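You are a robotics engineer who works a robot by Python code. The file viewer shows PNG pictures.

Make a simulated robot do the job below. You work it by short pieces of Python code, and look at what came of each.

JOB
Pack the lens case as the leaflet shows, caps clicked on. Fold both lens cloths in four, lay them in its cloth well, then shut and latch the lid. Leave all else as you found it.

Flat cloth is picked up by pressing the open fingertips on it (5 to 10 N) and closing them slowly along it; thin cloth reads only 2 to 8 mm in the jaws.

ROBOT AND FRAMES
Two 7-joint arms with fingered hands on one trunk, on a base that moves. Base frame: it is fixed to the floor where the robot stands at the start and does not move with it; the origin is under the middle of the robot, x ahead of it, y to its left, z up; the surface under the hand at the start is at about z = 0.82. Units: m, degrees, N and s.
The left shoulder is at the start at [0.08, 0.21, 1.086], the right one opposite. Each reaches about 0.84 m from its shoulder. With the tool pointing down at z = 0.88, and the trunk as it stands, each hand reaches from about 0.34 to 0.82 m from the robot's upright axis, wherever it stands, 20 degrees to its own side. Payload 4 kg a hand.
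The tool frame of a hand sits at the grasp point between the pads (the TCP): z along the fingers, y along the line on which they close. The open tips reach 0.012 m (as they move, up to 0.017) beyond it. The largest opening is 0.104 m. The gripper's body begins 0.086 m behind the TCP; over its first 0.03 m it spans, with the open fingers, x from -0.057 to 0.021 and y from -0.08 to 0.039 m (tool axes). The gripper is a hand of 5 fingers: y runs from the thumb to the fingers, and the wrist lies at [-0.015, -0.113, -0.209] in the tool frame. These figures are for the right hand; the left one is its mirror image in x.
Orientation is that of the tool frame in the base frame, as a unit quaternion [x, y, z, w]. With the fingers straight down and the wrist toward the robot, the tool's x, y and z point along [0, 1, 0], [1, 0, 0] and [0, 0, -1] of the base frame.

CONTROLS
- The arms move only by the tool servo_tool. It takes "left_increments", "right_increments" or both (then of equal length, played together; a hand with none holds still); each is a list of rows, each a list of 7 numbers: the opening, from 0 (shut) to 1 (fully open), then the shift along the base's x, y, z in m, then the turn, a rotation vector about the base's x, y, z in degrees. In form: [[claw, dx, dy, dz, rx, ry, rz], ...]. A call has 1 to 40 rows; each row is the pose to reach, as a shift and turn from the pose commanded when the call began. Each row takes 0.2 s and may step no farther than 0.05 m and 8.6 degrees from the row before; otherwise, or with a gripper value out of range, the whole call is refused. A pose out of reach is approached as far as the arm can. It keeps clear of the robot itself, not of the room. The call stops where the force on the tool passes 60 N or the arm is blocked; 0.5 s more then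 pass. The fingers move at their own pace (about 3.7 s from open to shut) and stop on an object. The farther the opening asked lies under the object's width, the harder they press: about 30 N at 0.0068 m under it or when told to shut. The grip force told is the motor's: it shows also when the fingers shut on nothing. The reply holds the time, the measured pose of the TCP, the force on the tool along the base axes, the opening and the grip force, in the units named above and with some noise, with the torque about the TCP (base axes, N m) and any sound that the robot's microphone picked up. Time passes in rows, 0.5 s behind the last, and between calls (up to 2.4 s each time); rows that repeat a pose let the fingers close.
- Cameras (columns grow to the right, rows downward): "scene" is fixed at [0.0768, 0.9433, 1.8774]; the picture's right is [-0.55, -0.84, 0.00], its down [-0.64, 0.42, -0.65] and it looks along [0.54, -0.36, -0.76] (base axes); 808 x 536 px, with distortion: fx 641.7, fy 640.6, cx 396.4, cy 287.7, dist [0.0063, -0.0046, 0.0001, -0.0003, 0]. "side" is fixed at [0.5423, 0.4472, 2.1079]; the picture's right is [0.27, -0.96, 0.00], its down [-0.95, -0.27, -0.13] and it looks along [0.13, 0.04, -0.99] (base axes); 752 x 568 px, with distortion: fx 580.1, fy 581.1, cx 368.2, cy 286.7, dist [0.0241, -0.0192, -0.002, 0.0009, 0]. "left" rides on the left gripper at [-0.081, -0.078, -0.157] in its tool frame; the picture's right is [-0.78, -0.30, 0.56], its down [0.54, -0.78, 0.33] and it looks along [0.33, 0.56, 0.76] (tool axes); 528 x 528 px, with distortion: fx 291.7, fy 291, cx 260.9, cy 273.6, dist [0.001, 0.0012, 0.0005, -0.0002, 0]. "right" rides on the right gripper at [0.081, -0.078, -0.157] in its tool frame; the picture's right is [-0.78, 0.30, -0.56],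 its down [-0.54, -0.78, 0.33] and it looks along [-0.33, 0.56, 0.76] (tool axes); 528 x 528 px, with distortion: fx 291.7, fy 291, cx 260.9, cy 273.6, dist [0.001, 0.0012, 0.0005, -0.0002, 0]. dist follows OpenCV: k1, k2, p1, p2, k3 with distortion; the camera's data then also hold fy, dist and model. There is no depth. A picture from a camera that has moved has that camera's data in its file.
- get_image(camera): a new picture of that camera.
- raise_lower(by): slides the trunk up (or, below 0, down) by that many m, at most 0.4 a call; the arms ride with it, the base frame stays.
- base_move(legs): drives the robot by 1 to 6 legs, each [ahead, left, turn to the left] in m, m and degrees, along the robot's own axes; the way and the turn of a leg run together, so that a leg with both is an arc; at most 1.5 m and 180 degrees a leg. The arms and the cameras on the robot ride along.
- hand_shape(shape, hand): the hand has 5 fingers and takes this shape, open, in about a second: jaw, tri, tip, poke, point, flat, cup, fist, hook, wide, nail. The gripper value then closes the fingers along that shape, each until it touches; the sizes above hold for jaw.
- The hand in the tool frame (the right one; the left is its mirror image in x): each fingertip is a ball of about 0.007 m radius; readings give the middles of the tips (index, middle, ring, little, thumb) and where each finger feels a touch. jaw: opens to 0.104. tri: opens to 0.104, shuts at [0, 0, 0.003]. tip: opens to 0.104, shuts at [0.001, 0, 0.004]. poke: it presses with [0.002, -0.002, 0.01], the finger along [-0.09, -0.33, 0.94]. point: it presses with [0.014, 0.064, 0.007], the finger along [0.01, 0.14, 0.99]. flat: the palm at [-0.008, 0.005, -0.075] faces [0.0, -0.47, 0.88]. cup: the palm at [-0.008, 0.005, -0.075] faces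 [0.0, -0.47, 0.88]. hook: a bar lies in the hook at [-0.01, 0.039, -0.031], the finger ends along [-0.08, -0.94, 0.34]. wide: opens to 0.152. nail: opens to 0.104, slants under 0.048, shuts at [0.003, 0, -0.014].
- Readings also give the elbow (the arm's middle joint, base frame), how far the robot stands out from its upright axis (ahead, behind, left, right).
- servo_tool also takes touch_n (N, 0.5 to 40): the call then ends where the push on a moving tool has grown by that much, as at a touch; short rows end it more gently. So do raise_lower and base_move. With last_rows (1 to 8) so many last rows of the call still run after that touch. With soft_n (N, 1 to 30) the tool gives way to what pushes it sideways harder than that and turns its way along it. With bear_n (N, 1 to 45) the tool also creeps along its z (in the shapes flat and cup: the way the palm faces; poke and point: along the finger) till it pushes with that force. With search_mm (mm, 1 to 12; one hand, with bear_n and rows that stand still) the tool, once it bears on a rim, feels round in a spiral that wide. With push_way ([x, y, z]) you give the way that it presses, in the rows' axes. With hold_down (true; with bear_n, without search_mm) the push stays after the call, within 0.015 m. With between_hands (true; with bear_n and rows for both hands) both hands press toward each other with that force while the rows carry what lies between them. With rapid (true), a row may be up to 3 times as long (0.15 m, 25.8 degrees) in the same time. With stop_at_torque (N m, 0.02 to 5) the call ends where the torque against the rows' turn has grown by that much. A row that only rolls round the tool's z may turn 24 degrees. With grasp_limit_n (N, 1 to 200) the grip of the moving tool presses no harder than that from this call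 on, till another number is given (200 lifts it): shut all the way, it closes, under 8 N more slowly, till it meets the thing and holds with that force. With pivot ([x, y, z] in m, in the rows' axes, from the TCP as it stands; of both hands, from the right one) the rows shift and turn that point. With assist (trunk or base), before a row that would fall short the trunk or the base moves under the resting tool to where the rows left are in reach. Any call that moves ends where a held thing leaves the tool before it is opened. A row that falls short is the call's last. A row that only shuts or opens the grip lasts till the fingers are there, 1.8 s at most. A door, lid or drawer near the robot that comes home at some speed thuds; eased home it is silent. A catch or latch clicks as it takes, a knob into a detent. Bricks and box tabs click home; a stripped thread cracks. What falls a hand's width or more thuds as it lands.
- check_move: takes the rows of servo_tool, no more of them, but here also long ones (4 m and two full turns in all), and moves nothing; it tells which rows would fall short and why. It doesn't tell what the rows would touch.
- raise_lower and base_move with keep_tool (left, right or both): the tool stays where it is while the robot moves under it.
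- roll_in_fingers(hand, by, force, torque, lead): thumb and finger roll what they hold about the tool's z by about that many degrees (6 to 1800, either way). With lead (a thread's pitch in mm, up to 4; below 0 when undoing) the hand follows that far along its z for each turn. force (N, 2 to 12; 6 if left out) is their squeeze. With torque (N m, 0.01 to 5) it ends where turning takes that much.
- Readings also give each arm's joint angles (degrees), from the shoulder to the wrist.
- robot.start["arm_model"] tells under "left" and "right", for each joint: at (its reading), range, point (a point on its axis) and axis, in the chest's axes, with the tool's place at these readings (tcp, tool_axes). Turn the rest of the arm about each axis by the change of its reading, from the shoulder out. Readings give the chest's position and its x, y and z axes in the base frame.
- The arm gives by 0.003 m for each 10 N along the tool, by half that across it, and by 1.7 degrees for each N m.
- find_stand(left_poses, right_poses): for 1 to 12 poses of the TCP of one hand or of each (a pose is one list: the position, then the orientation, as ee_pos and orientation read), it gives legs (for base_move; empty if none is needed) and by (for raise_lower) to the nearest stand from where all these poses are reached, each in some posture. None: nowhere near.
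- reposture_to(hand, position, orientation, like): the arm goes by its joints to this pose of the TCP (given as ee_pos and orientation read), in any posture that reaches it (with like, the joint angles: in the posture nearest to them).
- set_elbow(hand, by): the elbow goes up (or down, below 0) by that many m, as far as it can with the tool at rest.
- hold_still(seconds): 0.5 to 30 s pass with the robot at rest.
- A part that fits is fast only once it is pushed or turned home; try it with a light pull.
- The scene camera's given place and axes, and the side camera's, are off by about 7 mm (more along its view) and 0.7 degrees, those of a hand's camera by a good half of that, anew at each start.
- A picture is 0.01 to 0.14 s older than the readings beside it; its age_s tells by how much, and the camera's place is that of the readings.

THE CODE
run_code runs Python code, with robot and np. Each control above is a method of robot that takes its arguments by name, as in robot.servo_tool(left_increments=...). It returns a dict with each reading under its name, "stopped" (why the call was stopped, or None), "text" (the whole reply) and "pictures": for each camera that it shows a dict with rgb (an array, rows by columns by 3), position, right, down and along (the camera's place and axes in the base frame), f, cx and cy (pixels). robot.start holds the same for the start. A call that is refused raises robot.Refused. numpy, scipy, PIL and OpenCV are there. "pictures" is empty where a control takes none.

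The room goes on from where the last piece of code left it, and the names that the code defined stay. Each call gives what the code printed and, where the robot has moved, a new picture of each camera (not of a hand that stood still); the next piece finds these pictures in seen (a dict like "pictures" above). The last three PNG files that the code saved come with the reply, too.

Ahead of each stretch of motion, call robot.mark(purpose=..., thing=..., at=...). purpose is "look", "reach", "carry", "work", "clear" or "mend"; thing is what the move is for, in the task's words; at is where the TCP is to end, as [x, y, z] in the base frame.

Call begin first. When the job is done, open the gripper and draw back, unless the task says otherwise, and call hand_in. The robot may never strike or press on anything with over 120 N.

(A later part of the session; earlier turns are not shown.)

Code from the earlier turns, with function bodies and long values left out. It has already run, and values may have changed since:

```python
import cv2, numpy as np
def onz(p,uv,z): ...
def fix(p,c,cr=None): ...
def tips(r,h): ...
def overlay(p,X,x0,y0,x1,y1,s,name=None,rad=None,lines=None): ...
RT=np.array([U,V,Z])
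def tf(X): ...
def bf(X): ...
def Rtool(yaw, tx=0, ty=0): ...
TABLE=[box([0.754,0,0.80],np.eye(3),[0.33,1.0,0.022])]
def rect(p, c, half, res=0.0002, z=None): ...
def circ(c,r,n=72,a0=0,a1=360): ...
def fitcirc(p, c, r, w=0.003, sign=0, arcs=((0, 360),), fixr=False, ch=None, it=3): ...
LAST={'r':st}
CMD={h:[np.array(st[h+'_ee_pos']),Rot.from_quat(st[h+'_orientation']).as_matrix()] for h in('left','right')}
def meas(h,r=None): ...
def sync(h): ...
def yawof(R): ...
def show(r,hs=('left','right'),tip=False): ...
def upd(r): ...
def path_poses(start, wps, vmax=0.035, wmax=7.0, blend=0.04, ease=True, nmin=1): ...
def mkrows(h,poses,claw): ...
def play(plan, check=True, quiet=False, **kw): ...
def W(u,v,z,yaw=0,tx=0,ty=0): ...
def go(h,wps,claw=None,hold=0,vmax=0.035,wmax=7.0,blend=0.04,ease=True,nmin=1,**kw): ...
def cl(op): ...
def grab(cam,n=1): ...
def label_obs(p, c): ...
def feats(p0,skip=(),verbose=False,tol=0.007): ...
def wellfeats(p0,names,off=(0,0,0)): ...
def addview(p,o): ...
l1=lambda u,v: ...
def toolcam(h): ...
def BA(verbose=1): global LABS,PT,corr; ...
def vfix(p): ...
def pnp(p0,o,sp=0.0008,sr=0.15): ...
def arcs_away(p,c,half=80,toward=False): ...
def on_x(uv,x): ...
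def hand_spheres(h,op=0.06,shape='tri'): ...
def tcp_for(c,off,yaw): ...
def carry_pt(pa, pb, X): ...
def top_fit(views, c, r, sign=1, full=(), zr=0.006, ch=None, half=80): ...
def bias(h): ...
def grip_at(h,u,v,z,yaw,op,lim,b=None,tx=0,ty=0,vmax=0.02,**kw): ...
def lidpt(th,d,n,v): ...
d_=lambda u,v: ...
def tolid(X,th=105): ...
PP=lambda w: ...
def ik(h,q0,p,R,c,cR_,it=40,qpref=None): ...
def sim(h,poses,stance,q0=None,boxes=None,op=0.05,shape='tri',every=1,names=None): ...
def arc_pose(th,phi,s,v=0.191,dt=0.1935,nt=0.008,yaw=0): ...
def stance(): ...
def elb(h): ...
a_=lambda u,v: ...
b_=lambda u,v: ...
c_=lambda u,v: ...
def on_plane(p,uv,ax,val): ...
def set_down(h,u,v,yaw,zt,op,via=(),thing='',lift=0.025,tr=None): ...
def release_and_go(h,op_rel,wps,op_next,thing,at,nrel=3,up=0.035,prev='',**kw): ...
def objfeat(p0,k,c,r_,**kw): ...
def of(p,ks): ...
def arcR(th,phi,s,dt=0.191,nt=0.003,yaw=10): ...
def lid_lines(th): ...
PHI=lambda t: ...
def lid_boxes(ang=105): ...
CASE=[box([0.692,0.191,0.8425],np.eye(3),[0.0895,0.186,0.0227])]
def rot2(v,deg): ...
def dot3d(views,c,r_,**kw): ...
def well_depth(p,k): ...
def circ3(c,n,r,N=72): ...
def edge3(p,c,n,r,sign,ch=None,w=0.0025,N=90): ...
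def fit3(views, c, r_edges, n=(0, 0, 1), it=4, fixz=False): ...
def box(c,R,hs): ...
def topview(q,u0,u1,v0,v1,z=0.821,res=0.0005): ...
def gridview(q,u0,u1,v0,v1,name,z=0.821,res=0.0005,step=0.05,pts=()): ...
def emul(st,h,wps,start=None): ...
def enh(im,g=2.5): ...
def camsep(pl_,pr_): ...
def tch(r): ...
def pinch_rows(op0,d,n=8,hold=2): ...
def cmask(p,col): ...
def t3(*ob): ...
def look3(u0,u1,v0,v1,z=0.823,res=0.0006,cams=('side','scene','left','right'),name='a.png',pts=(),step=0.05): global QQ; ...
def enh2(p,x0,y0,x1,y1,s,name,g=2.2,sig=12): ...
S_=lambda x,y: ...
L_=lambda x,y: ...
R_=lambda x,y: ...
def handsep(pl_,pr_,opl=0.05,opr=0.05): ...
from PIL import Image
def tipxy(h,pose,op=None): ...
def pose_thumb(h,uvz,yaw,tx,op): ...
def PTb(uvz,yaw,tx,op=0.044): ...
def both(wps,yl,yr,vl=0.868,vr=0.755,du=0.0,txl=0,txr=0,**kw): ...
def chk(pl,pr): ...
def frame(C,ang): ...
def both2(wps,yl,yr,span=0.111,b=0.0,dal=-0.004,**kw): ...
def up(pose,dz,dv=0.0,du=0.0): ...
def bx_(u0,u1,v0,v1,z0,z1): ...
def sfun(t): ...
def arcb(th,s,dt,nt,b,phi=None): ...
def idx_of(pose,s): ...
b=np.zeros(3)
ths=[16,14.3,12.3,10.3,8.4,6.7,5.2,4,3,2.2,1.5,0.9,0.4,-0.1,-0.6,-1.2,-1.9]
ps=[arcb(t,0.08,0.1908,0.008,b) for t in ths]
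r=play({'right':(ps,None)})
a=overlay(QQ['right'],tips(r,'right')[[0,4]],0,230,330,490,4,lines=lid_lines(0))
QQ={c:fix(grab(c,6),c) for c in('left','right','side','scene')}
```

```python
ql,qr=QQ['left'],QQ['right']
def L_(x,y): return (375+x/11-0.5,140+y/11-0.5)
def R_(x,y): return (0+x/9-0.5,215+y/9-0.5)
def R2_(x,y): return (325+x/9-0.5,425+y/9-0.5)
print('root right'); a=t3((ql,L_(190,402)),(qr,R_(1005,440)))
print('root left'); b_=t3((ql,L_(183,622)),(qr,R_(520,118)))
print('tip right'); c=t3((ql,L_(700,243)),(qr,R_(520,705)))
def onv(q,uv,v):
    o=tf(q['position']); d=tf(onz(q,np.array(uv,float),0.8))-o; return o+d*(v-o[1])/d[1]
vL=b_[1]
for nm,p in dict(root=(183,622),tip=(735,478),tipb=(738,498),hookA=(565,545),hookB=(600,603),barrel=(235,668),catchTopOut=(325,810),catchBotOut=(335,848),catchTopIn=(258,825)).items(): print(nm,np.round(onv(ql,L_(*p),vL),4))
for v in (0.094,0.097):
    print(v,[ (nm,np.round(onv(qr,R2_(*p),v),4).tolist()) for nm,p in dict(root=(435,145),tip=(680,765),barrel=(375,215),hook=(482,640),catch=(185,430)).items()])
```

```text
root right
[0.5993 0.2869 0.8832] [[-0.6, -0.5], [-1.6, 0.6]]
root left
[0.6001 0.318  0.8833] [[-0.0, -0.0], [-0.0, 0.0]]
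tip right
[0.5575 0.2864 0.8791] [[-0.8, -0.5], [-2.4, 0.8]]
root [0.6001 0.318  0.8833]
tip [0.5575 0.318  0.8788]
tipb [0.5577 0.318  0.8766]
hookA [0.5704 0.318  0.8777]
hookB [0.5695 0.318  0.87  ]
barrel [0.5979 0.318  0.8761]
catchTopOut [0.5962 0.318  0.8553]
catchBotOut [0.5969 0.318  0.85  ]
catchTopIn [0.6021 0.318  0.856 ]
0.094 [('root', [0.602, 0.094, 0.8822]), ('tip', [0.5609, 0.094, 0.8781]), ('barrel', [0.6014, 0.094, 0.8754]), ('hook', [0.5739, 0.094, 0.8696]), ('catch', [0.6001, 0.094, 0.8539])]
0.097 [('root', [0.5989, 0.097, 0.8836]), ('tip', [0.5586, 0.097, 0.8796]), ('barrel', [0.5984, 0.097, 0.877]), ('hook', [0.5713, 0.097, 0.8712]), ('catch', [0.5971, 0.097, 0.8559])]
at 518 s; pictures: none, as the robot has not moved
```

```python
PV=np.array([0.598,0.8765])
def latch_pt(al,v,l=0.028,h=0.0153):
    a=np.radians(al); q=PV+l*np.array([-np.cos(a),-np.sin(a)])+h*np.array([-np.sin(a),np.cos(a)]); return np.array([q[0],v,q[1]])
def thumb_pose(X,yaw=10,tau=44,op=0.085):
    R=Rtool(yaw,-tau,0); return (bf(X)-R@np.array([0,-(op/2+0.008),0.003]),R)
print(RT@Rtool(10,-44)[:,2], RT@CMD['right'][1][:,2])
def latch_arc(v,yaw,als): return [thumb_pose(latch_pt(a,v,np.interp(a,[0,90],[0.027,0.030])),yaw) for a in als]
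als=[0,10,20,30,40,50,60,70,80,90]
out=thumb_pose([0.566,0.19,0.868],10,44,0.07); 
wp=[out,thumb_pose([0.564,0.14,0.905],8),thumb_pose([0.570,0.081,0.905],5)]
p1=path_poses(CMD['right'],wp,vmax=0.025,blend=0.015)
aR=latch_arc(0.081,5,als)
p2=path_poses(aR[-1],[thumb_pose([0.555,0.081,0.86],5),thumb_pose([0.55,0.19,0.90],12),thumb_pose([0.565,0.27,0.908],18),thumb_pose([0.570,0.302,0.905],20)],vmax=0.035,blend=0.02)
aL=latch_arc(0.302,20,als)
for nm,ps in (('right',p1+aR),('left',p1[::3]+aR[::3]+p2+aL)):
    print(nm,len(ps),robot.check_move(right_increments=mkrows('right',ps,0.8))['text'].split('\n')[0])
BC=TABLE+CASE+[lid_boxes(0)[0],lid_boxes(0)[3]]
sim('right',p1[::2]+aR[::3]+p2[::2]+aL[::3],stance(),boxes=BC,op=0.085,shape='tip')
print(handsep([tuple(CMD['left'])],p2+aL,0.02,0.085),camsep([tuple(CMD['left'])],p2+aL))
```

```text
[ 0.6841  0.1206 -0.7193] [ 0.6829  0.1204 -0.7206]
right 18 right hand would fall short: row 6, 7, 8, 9, 10, 11, 12, 13, 14, 15, 16, 17, 18 (row 6: joint 3 at its end (1 is at the shoulder); short by 0.021 m and 1.0 degrees; another posture of the arm reaches the last pose; with assist the robot looks for a place from which the rows are in reach)
left 27 right hand would fall short: row 3, 4, 5, 6, 7, 8, 9, 10, 11 (row 3: joint 3 at its end (1 is at the shoulder); short by 0.051 m and 2.0 degrees; another posture of the arm reaches the last pose; with assist the robot looks for a place from which the rows are in reach)
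0 [0.61  0.195 0.898] q [  42.   52. -140.  115.  -49.  -88.  106.] err 0.000 elbow [ 0.45 -0.14  1.04] wrist [0.39 0.14 0.97] clr 0.014 at [ 0.    -0.05   0.003]
1 [0.596 0.173 0.918] q [  52.   51. -144.  122.  -54.  -86.  102.] err 0.000 elbow [ 0.42 -0.17  1.04] wrist [0.37 0.12 0.99] clr 0.016 at [ 0.    -0.05   0.003]
2 [0.599 0.138 0.942] q [  61.   57. -146.  128.  -54.  -82.  101.] err 0.000 elbow [ 0.39 -0.2   1.06] wrist [0.38 0.09 1.01] clr 0.029 at [ 0.    -0.05   0.003]
3 [0.603 0.094 0.942] q [  72.   62. -147.  129.  -57.  -76.  105.] err 0.018 elbow [ 0.35 -0.23  1.08] wrist [0.39 0.06 1.02] clr 0.026 at [ 0.    -0.05   0.003]
4 [0.605 0.084 0.929] q [  77.   61. -147.  127.  -60.  -72.  107.] err 0.029 elbow [ 0.33 -0.24  1.08] wrist [0.39 0.05 1.01] clr 0.024 at [ 0.    -0.05   0.003]
5 [0.6   0.084 0.913] q [  79.   59. -147.  125.  -63.  -71.  108.] err 0.051 elbow [ 0.32 -0.23  1.07] wrist [0.4  0.05 1.  ] clr 0.028 at [ 0.    -0.05   0.003]
6 [0.604 0.084 0.896] q [  80.   58. -147.  121.  -65.  -69.  110.] err 0.054 elbow [ 0.31 -0.23  1.06] wrist [0.4  0.04 0.98] clr 0.022 at [0.001 0.05  0.004]
7 [0.617 0.084 0.884] q [  79.   56. -147.  117.  -65.  -67.  111.] err 0.037 elbow [ 0.32 -0.23  1.06] wrist [0.41 0.05 0.96] clr 0.009 at [-0.04   0.    -0.042]
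8 [0.605 0.084 0.89 ] q [  80.   57. -147.  120.  -66.  -69.  111.] err 0.058 elbow [ 0.31 -0.23  1.06] wrist [0.41 0.04 0.98] clr 0.016 at [0.001 0.05  0.004]
9 [0.587 0.125 0.912] q [  69.   56. -147.  124.  -62.  -80.  106.] err 0.052 elbow [ 0.36 -0.21  1.06] wrist [0.39 0.08 1.  ] clr 0.038 at [0.001 0.05  0.004]
10 [0.584 0.182 0.932] q [  57.   48. -146.  125.  -57.  -83.   96.] err 0.000 elbow [ 0.4  -0.17  1.02] wrist [0.36 0.12 1.  ] clr 0.029 at [ 0.    -0.05   0.003]
11 [0.591 0.241 0.941] q [  47.   40. -134.  121.  -53.  -80.   87.] err 0.000 elbow [ 0.41 -0.13  0.99] wrist [0.38 0.17 1.01] clr 0.027 at [ 0.    -0.05   0.003]
12 [0.6   0.301 0.943] q [  37.   31. -120.  115.  -51.  -73.   79.] err 0.000 elbow [ 0.4  -0.08  0.96] wrist [0.39 0.21 1.02] clr 0.027 at [ 0.    -0.05   0.003]
13 [0.603 0.314 0.929] q [  35.   29. -118.  111.  -53.  -70.   81.] err 0.000 elbow [ 0.4  -0.07  0.95] wrist [0.4  0.22 1.  ] clr 0.024 at [ 0.    -0.05   0.003]
14 [0.598 0.314 0.913] q [  36.   29. -122.  109.  -55.  -70.   84.] err 0.000 elbow [ 0.4  -0.08  0.95] wrist [0.39 0.22 0.98] clr 0.028 at [ 0.    -0.05   0.003]
15 [0.602 0.314 0.896] q [  37.   30. -123.  106.  -56.  -69.   88.] err 0.000 elbow [ 0.4  -0.08  0.96] wrist [0.39 0.22 0.97] clr 0.022 at [-0.04   0.    -0.042]
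16 [0.615 0.314 0.884] q [  37.   29. -121.  103.  -57.  -66.   90.] err 0.000 elbow [ 0.39 -0.08  0.95] wrist [0.41 0.22 0.96] clr 0.006 at [-0.04   0.    -0.042]
0.124688000309728 0.2824901218367598
at 518 s; pictures: scene, side
```

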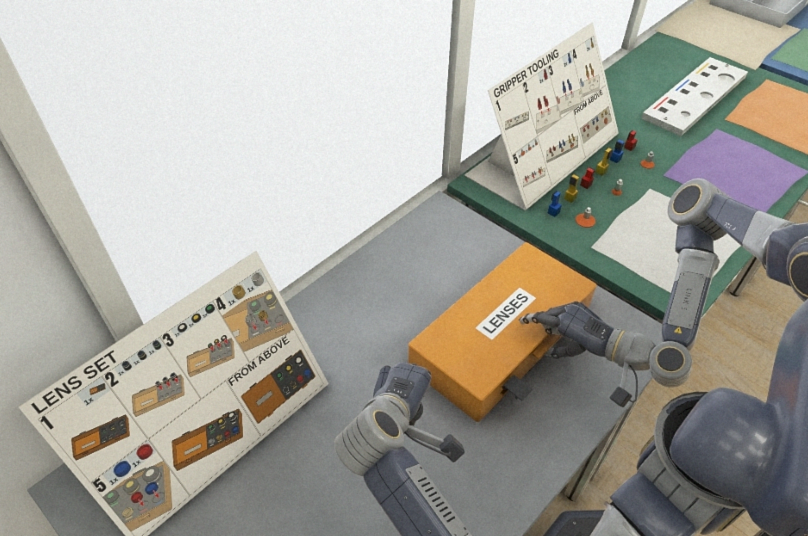

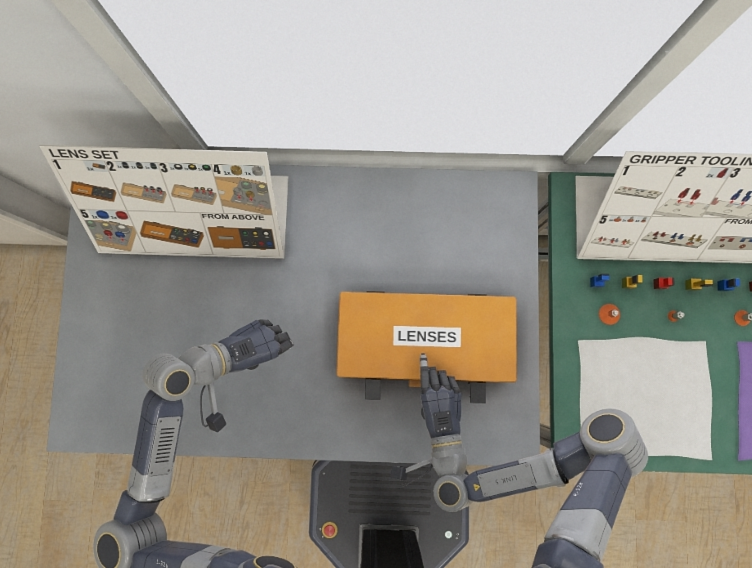

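```python
def plan(yL,yR,tau=42,op=0.09):
    tp=lambda X,y:thumb_pose(X,y,tau,op)
    arcp=lambda v,y:[tp(latch_pt(a,v,np.interp(a,[0,90],[0.027,0.030])),y) for a in (0,30,60,90)]
    seq=[thumb_pose([0.566,0.195,0.868],10,44,0.07),tp([0.564,0.25,0.905],(10+yL)/2),tp([0.570,0.302,0.905],yL)]+arcp(0.302,yL)+[tp([0.555,0.302,0.86],yL),tp([0.55,0.19,0.90],(yL+yR)/2),tp([0.57,0.081,0.905],yR)]+arcp(0.081,yR)
    return robot.check_move(right_increments=mkrows('right',seq,0.8))['text'].split('\n')[0]
for yL,yR,tau in ((20,10,42),(20,20,42),(25,30,42),(25,40,42),(20,20,35),(20,30,35)):
    print(yL,yR,tau,plan(yL,yR,tau)[:230])
```

```text
20 10 42 right hand would fall short: row 10, 11, 12, 13, 14 (row 10: joint 3 at its end (1 is at the shoulder); short by 0.048 m and 2.0 degrees; another posture of the arm reaches the last pose; with assist the robot looks for a place fr
20 20 42 right hand would fall short: row 13 (row 13: joint 1, 3 at its end (1 is at the shoulder); short by 0.018 m and 0.0 degrees; another posture of the arm reaches the last pose; with assist the robot looks for a place from which the 
25 30 42 every row is in reach
25 40 42 every row is in reach
20 20 35 every row is in reach
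20 30 35 every row is in reach
at 518 s; pictures: scene, side
```

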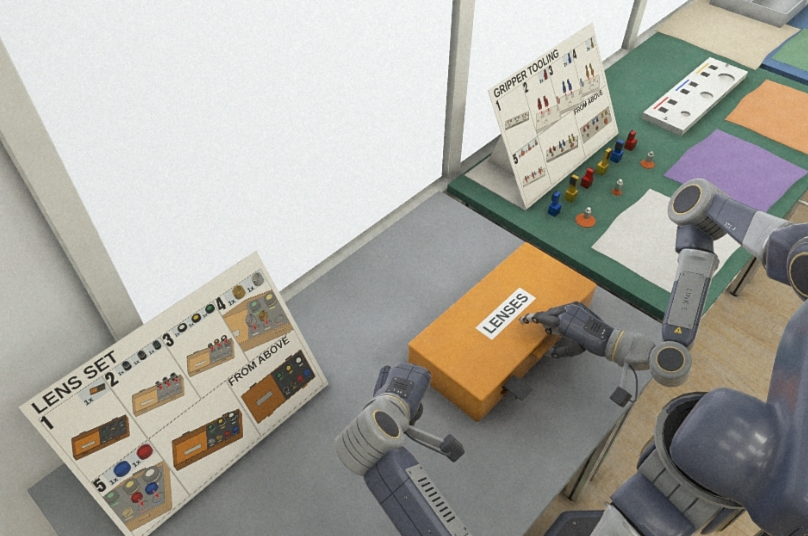

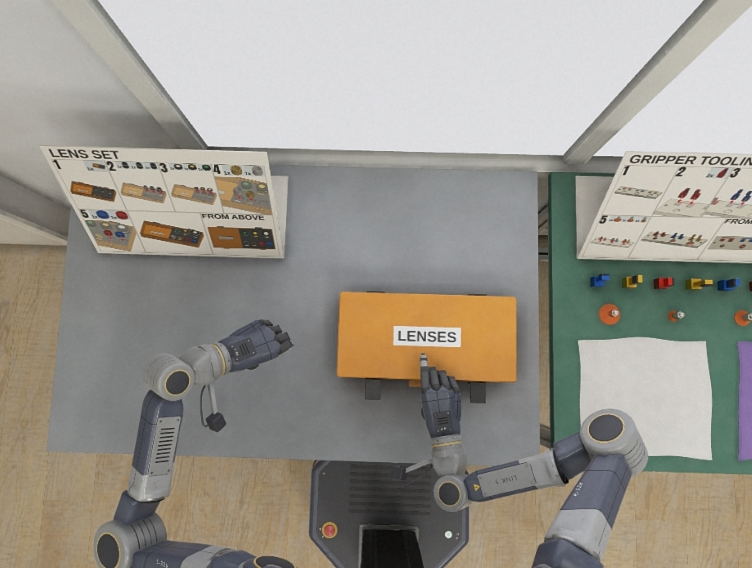

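```python
OP=0.094;TAU=43
tp=lambda X,y:thumb_pose(X,y,TAU,OP)
def arcp(v,y,als): return [tp(latch_pt(a,v,np.interp(a,[0,90],[0.027,0.030])),y) for a in als]
sim('right',arcp(0.302,18,[90]),stance(),boxes=BC,op=OP,shape='tip'); sim('right',arcp(0.081,32,[90]),stance(),boxes=BC,op=OP,shape='tip')
# thumb stays put while the hand draws out and opens
o1=thumb_pose([0.585,0.194,0.8672],10,44,0.0646); o2=thumb_pose([0.573,0.195,0.868],10,44,0.068)
p1=[o1,o2]+path_poses(o2,[thumb_pose([0.564,0.21,0.885],12,43.5,0.076),thumb_pose([0.565,0.255,0.908],15,43,0.088),tp([0.570,0.302,0.905],18)],vmax=0.02,blend=0.015)
cls=[cl(0.0646),cl(0.068)]+[cl(x) for x in np.minimum(OP,0.068+0.0045*np.arange(1,len(p1)-1))]
a1=arcp(0.302,18,[-5,3,12,22,33,44,55,64,70,73])
print(len(p1),cls[-1]*0.104)
robot.mark(purpose='reach',thing='left latch',at=[float(x) for x in p1[-1][0]])
r=play({'right':(p1,cls)})
print(np.round([tf(x) for x in tips(r,'right')[[0,4]]],4))
robot.mark(purpose='work',thing='left latch',at=[float(x) for x in arcp(0.302,18,[90])[0][0]])
r=play({'right':(a1,cl(OP))},grasp_limit_n=30)
print(np.round([tf(x) for x in tips(r,'right')[[0,4]]],4),latch_pt(73,0.302,0.0294)); tch(r)
QQ={c:fix(grab(c,4),c) for c in('left','right')}
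enh2(QQ['left'],340,110,470,250,8,'a.png',1.5)
enh2(QQ['right'],110,300,330,500,5,'b.png',1.5)
```

```text
0 [0.619 0.314 0.886] q [  19.   45. -121.  103.  -43.  -82.  100.] err 0.000 elbow [ 0.48 -0.06  1.  ] wrist [0.41 0.23 0.96] clr 0.009 at [-0.04   0.    -0.042]
0 [0.615 0.101 0.886] q [  77.   72. -147.  113.  -86.  -39.  140.] err 0.002 elbow [ 0.33 -0.26  1.13] wrist [ 0.43 -0.03  0.96] clr 0.009 at [-0.025  0.    -0.042]
11 0.094
t 521.4 stopped: None
  right uvz [0.6064 0.3129 0.9451] cmd [0.6063 0.3138 0.9447] yaw 17.7 z [ 0.647  0.213 -0.732] F [-1.6 -1.2 -2.6] T [0.21, -0.36, 0.19] open 0.0954 grip 0.0 q [13.0, 54.6, -118.1, 113.3, -33.3, -92.8, 97.8]
  | right joints allow a turn about the tool's z of: [210.0, -90.0]
[[0.6454 0.3252 0.9775]
 [0.5698 0.3012 0.9059]]
t 523.7 stopped: None
  right uvz [0.6106 0.3132 0.8924] cmd [0.6111 0.3138 0.8925] yaw 17.8 z [ 0.649  0.211 -0.731] F [-2.7  0.8 -1. ] T [0.04, -0.18, -0.01] open 0.0954 grip 0.0 q [13.4, 51.4, -123.8, 104.8, -37.6, -89.4, 105.4]
  | right joints allow a turn about the tool's z of: [230.0, -110.0]
[[0.6496 0.3255 0.9248]
 [0.5741 0.3015 0.8532]] [0.5748 0.302  0.8529]
at 524 s; pictures: scene, right, side, a.png, b.png
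```

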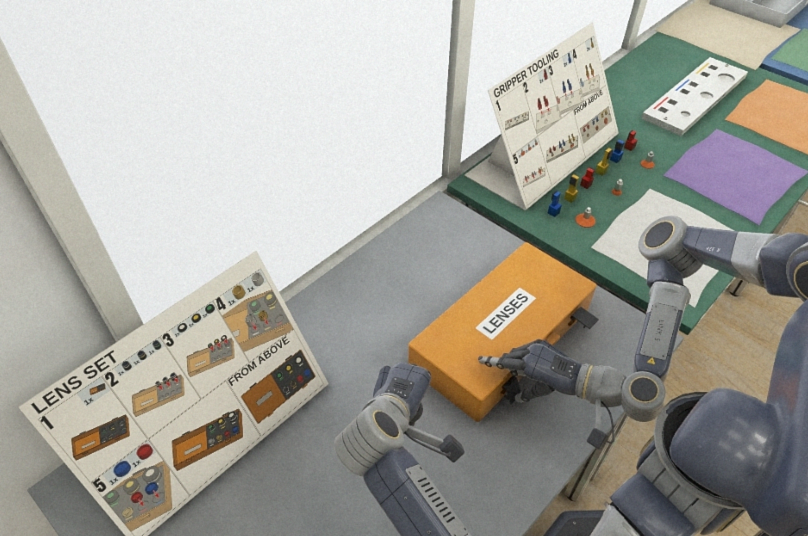

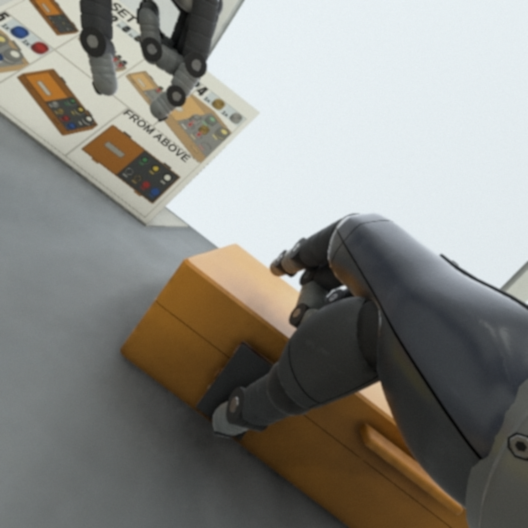

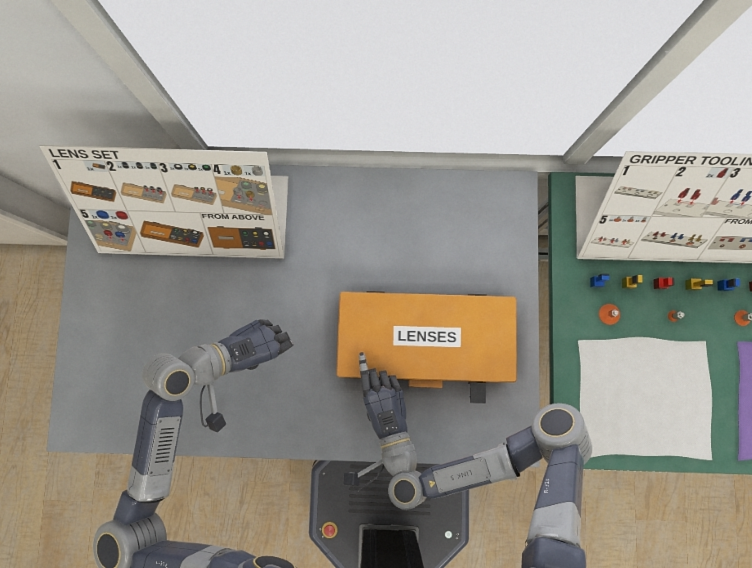

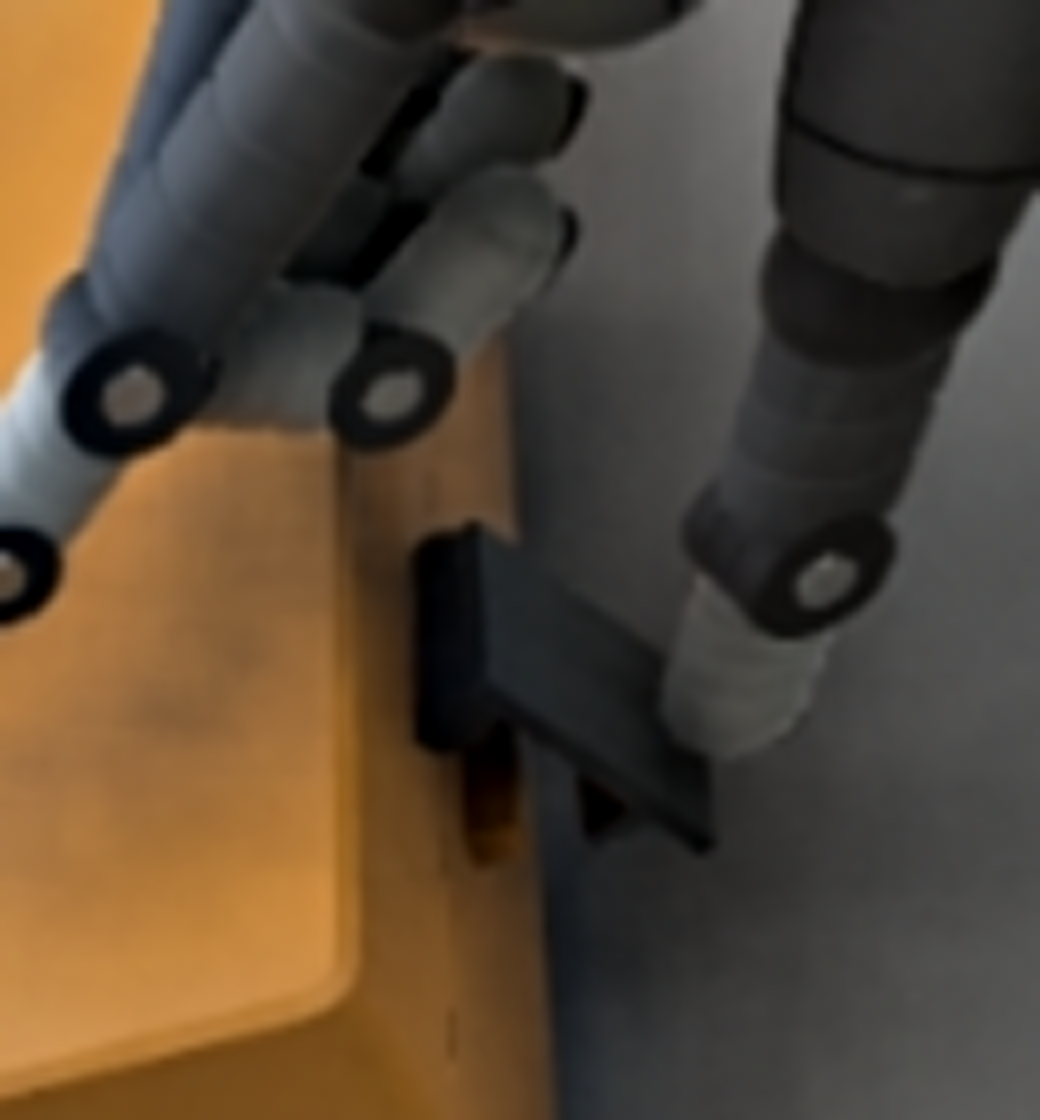

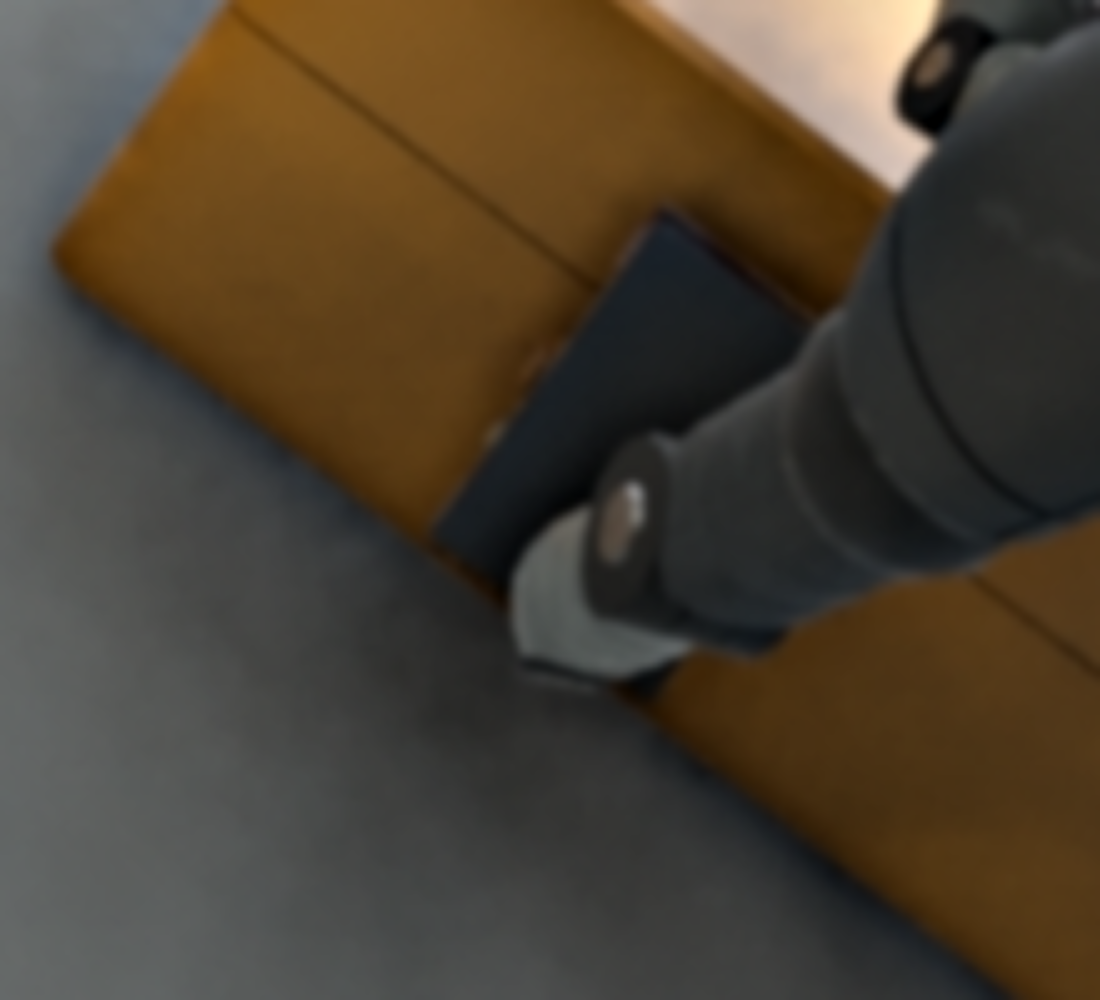

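```python
for c in ['left','right','scene','side']:
    QQ[c]=fix(grab(c,4),c)
enh2(QQ['left'],340,110,470,250,7,'a.png',1.8)
Image.fromarray(QQ['right']['rgb']).resize((1056,1056)).save('b.png')
Image.fromarray(QQ['left']['rgb']).resize((1056,1056)).save('c.png')
r=LAST['r'];print(tf(tips(r,'right')[4]), tf(tips(r,'right')[0]))
for a in [73,77,81,85,88,90,93,96]:
    print(a,latch_pt(a,0.302,np.interp(a,[0,90],[0.027,0.030])))
```

```text
[0.5741 0.3015 0.8532] [0.6496 0.3255 0.9248]
73 [0.5748 0.302  0.8528]
77 [0.5764 0.302  0.8511]
81 [0.5782 0.302  0.8496]
85 [0.5802 0.302  0.8481]
88 [0.5817 0.302  0.8471]
90 [0.5827 0.302  0.8465]
93 [0.5843 0.302  0.8457]
96 [0.5859 0.302  0.8451]
at 524 s; pictures: a.png, b.png, c.png
```

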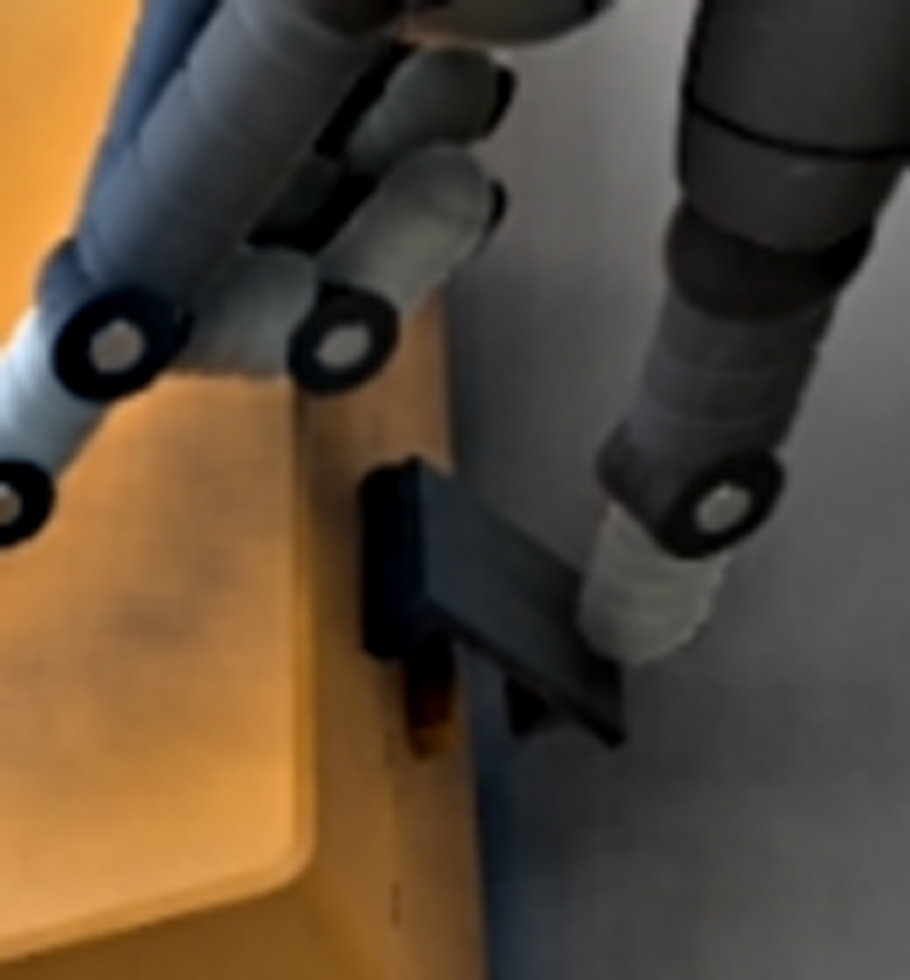

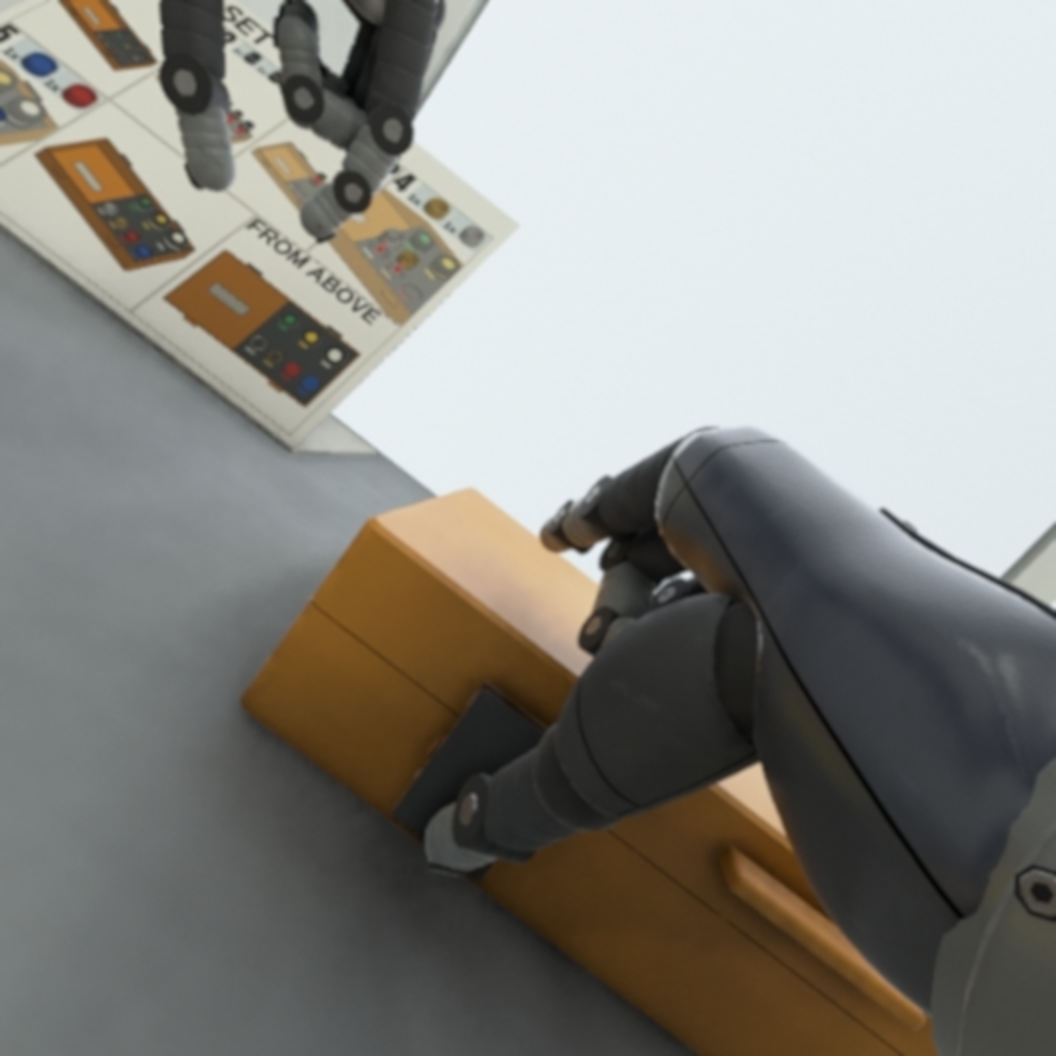

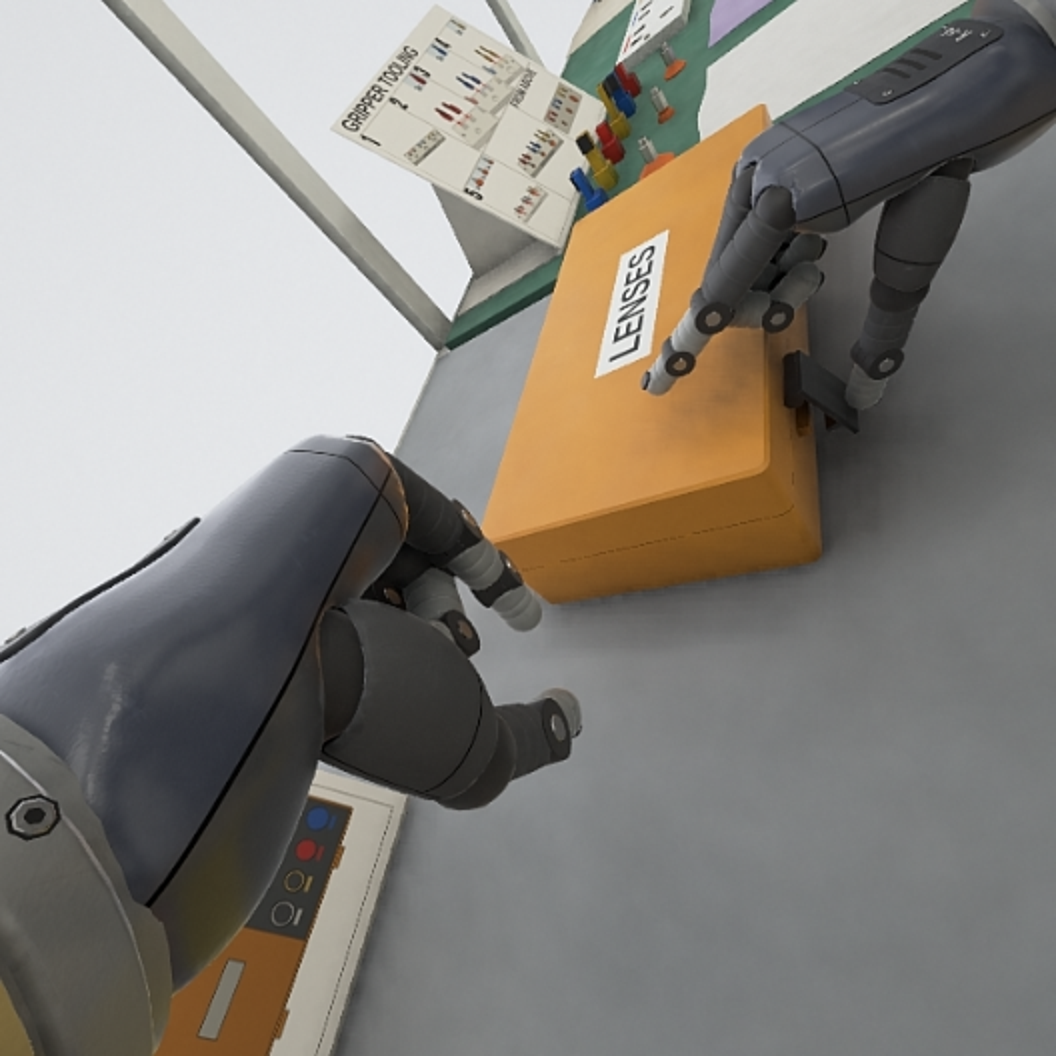

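```python
ps=arcp(0.302,18,[77,81,85,88,90.5,93])
try:
    print(sim('right',ps,stance(),boxes=BC,op=OP,shape='tip'))
except Exception as e: print('sim',e)
robot.mark(purpose='work',thing='left latch of the lens case',at=[float(x) for x in ps[-1][0]])
r=play({'right':(ps+[ps[-1]],cl(OP))})
tch(r);print(tf(tips(r,'right')[4]))
for c in ['left','right']:
    QQ[c]=fix(grab(c,4),c)
enh2(QQ['left'],340,110,470,250,7,'a.png',1.8)
```

```text
0 [0.613 0.314 0.891] q [  20.   43. -121.  104.  -44.  -82.   98.] err 0.000 elbow [ 0.47 -0.06  1.  ] wrist [0.4  0.23 0.97] clr 0.014 at [-0.04   0.    -0.042]
1 [0.615 0.314 0.889] q [  26.   37. -119.  103.  -49.  -77.   94.] err 0.000 elbow [ 0.44 -0.07  0.98] wrist [0.4  0.23 0.96] clr 0.012 at [-0.04   0.    -0.042]
2 [0.616 0.314 0.888] q [  29.   33. -118.  103.  -52.  -73.   91.] err 0.000 elbow [ 0.42 -0.07  0.97] wrist [0.41 0.23 0.96] clr 0.010 at [-0.04   0.    -0.042]
3 [0.618 0.314 0.887] q [  32.   31. -118.  103.  -53.  -70.   89.] err 0.000 elbow [ 0.41 -0.07  0.96] wrist [0.41 0.23 0.96] clr 0.009 at [-0.04   0.    -0.042]
4 [0.619 0.314 0.886] q [  34.   29. -118.  103.  -55.  -68.   88.] err 0.000 elbow [ 0.4  -0.07  0.95] wrist [0.41 0.23 0.96] clr 0.009 at [-0.04   0.    -0.042]
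5 [0.621 0.314 0.885] q [  35.   28. -118.  102.  -55.  -67.   87.] err 0.000 elbow [ 0.39 -0.07  0.95] wrist [0.41 0.23 0.96] clr 0.008 at [-0.04   0.    -0.042]
[  35.4263   27.6147 -117.9177  102.2818  -55.3078  -66.6897   87.0164]
t 525.2 stopped: None
  right uvz [0.6201 0.3127 0.8857] cmd [0.6206 0.3138 0.8854] yaw 17.7 z [ 0.647  0.213 -0.732] F [-3.3  1.1 -1.6] T [-0.06, -0.2, -0.15] open 0.0954 grip 0.1 q [13.9, 51.7, -123.8, 103.0, -37.6, -87.3, 106.6]
  | right joints allow a turn about the tool's z of: [230.0, -120.0]
  | heard: click
[0.5835 0.301  0.8465]
at 525 s; pictures: scene, right, side, a.png
```

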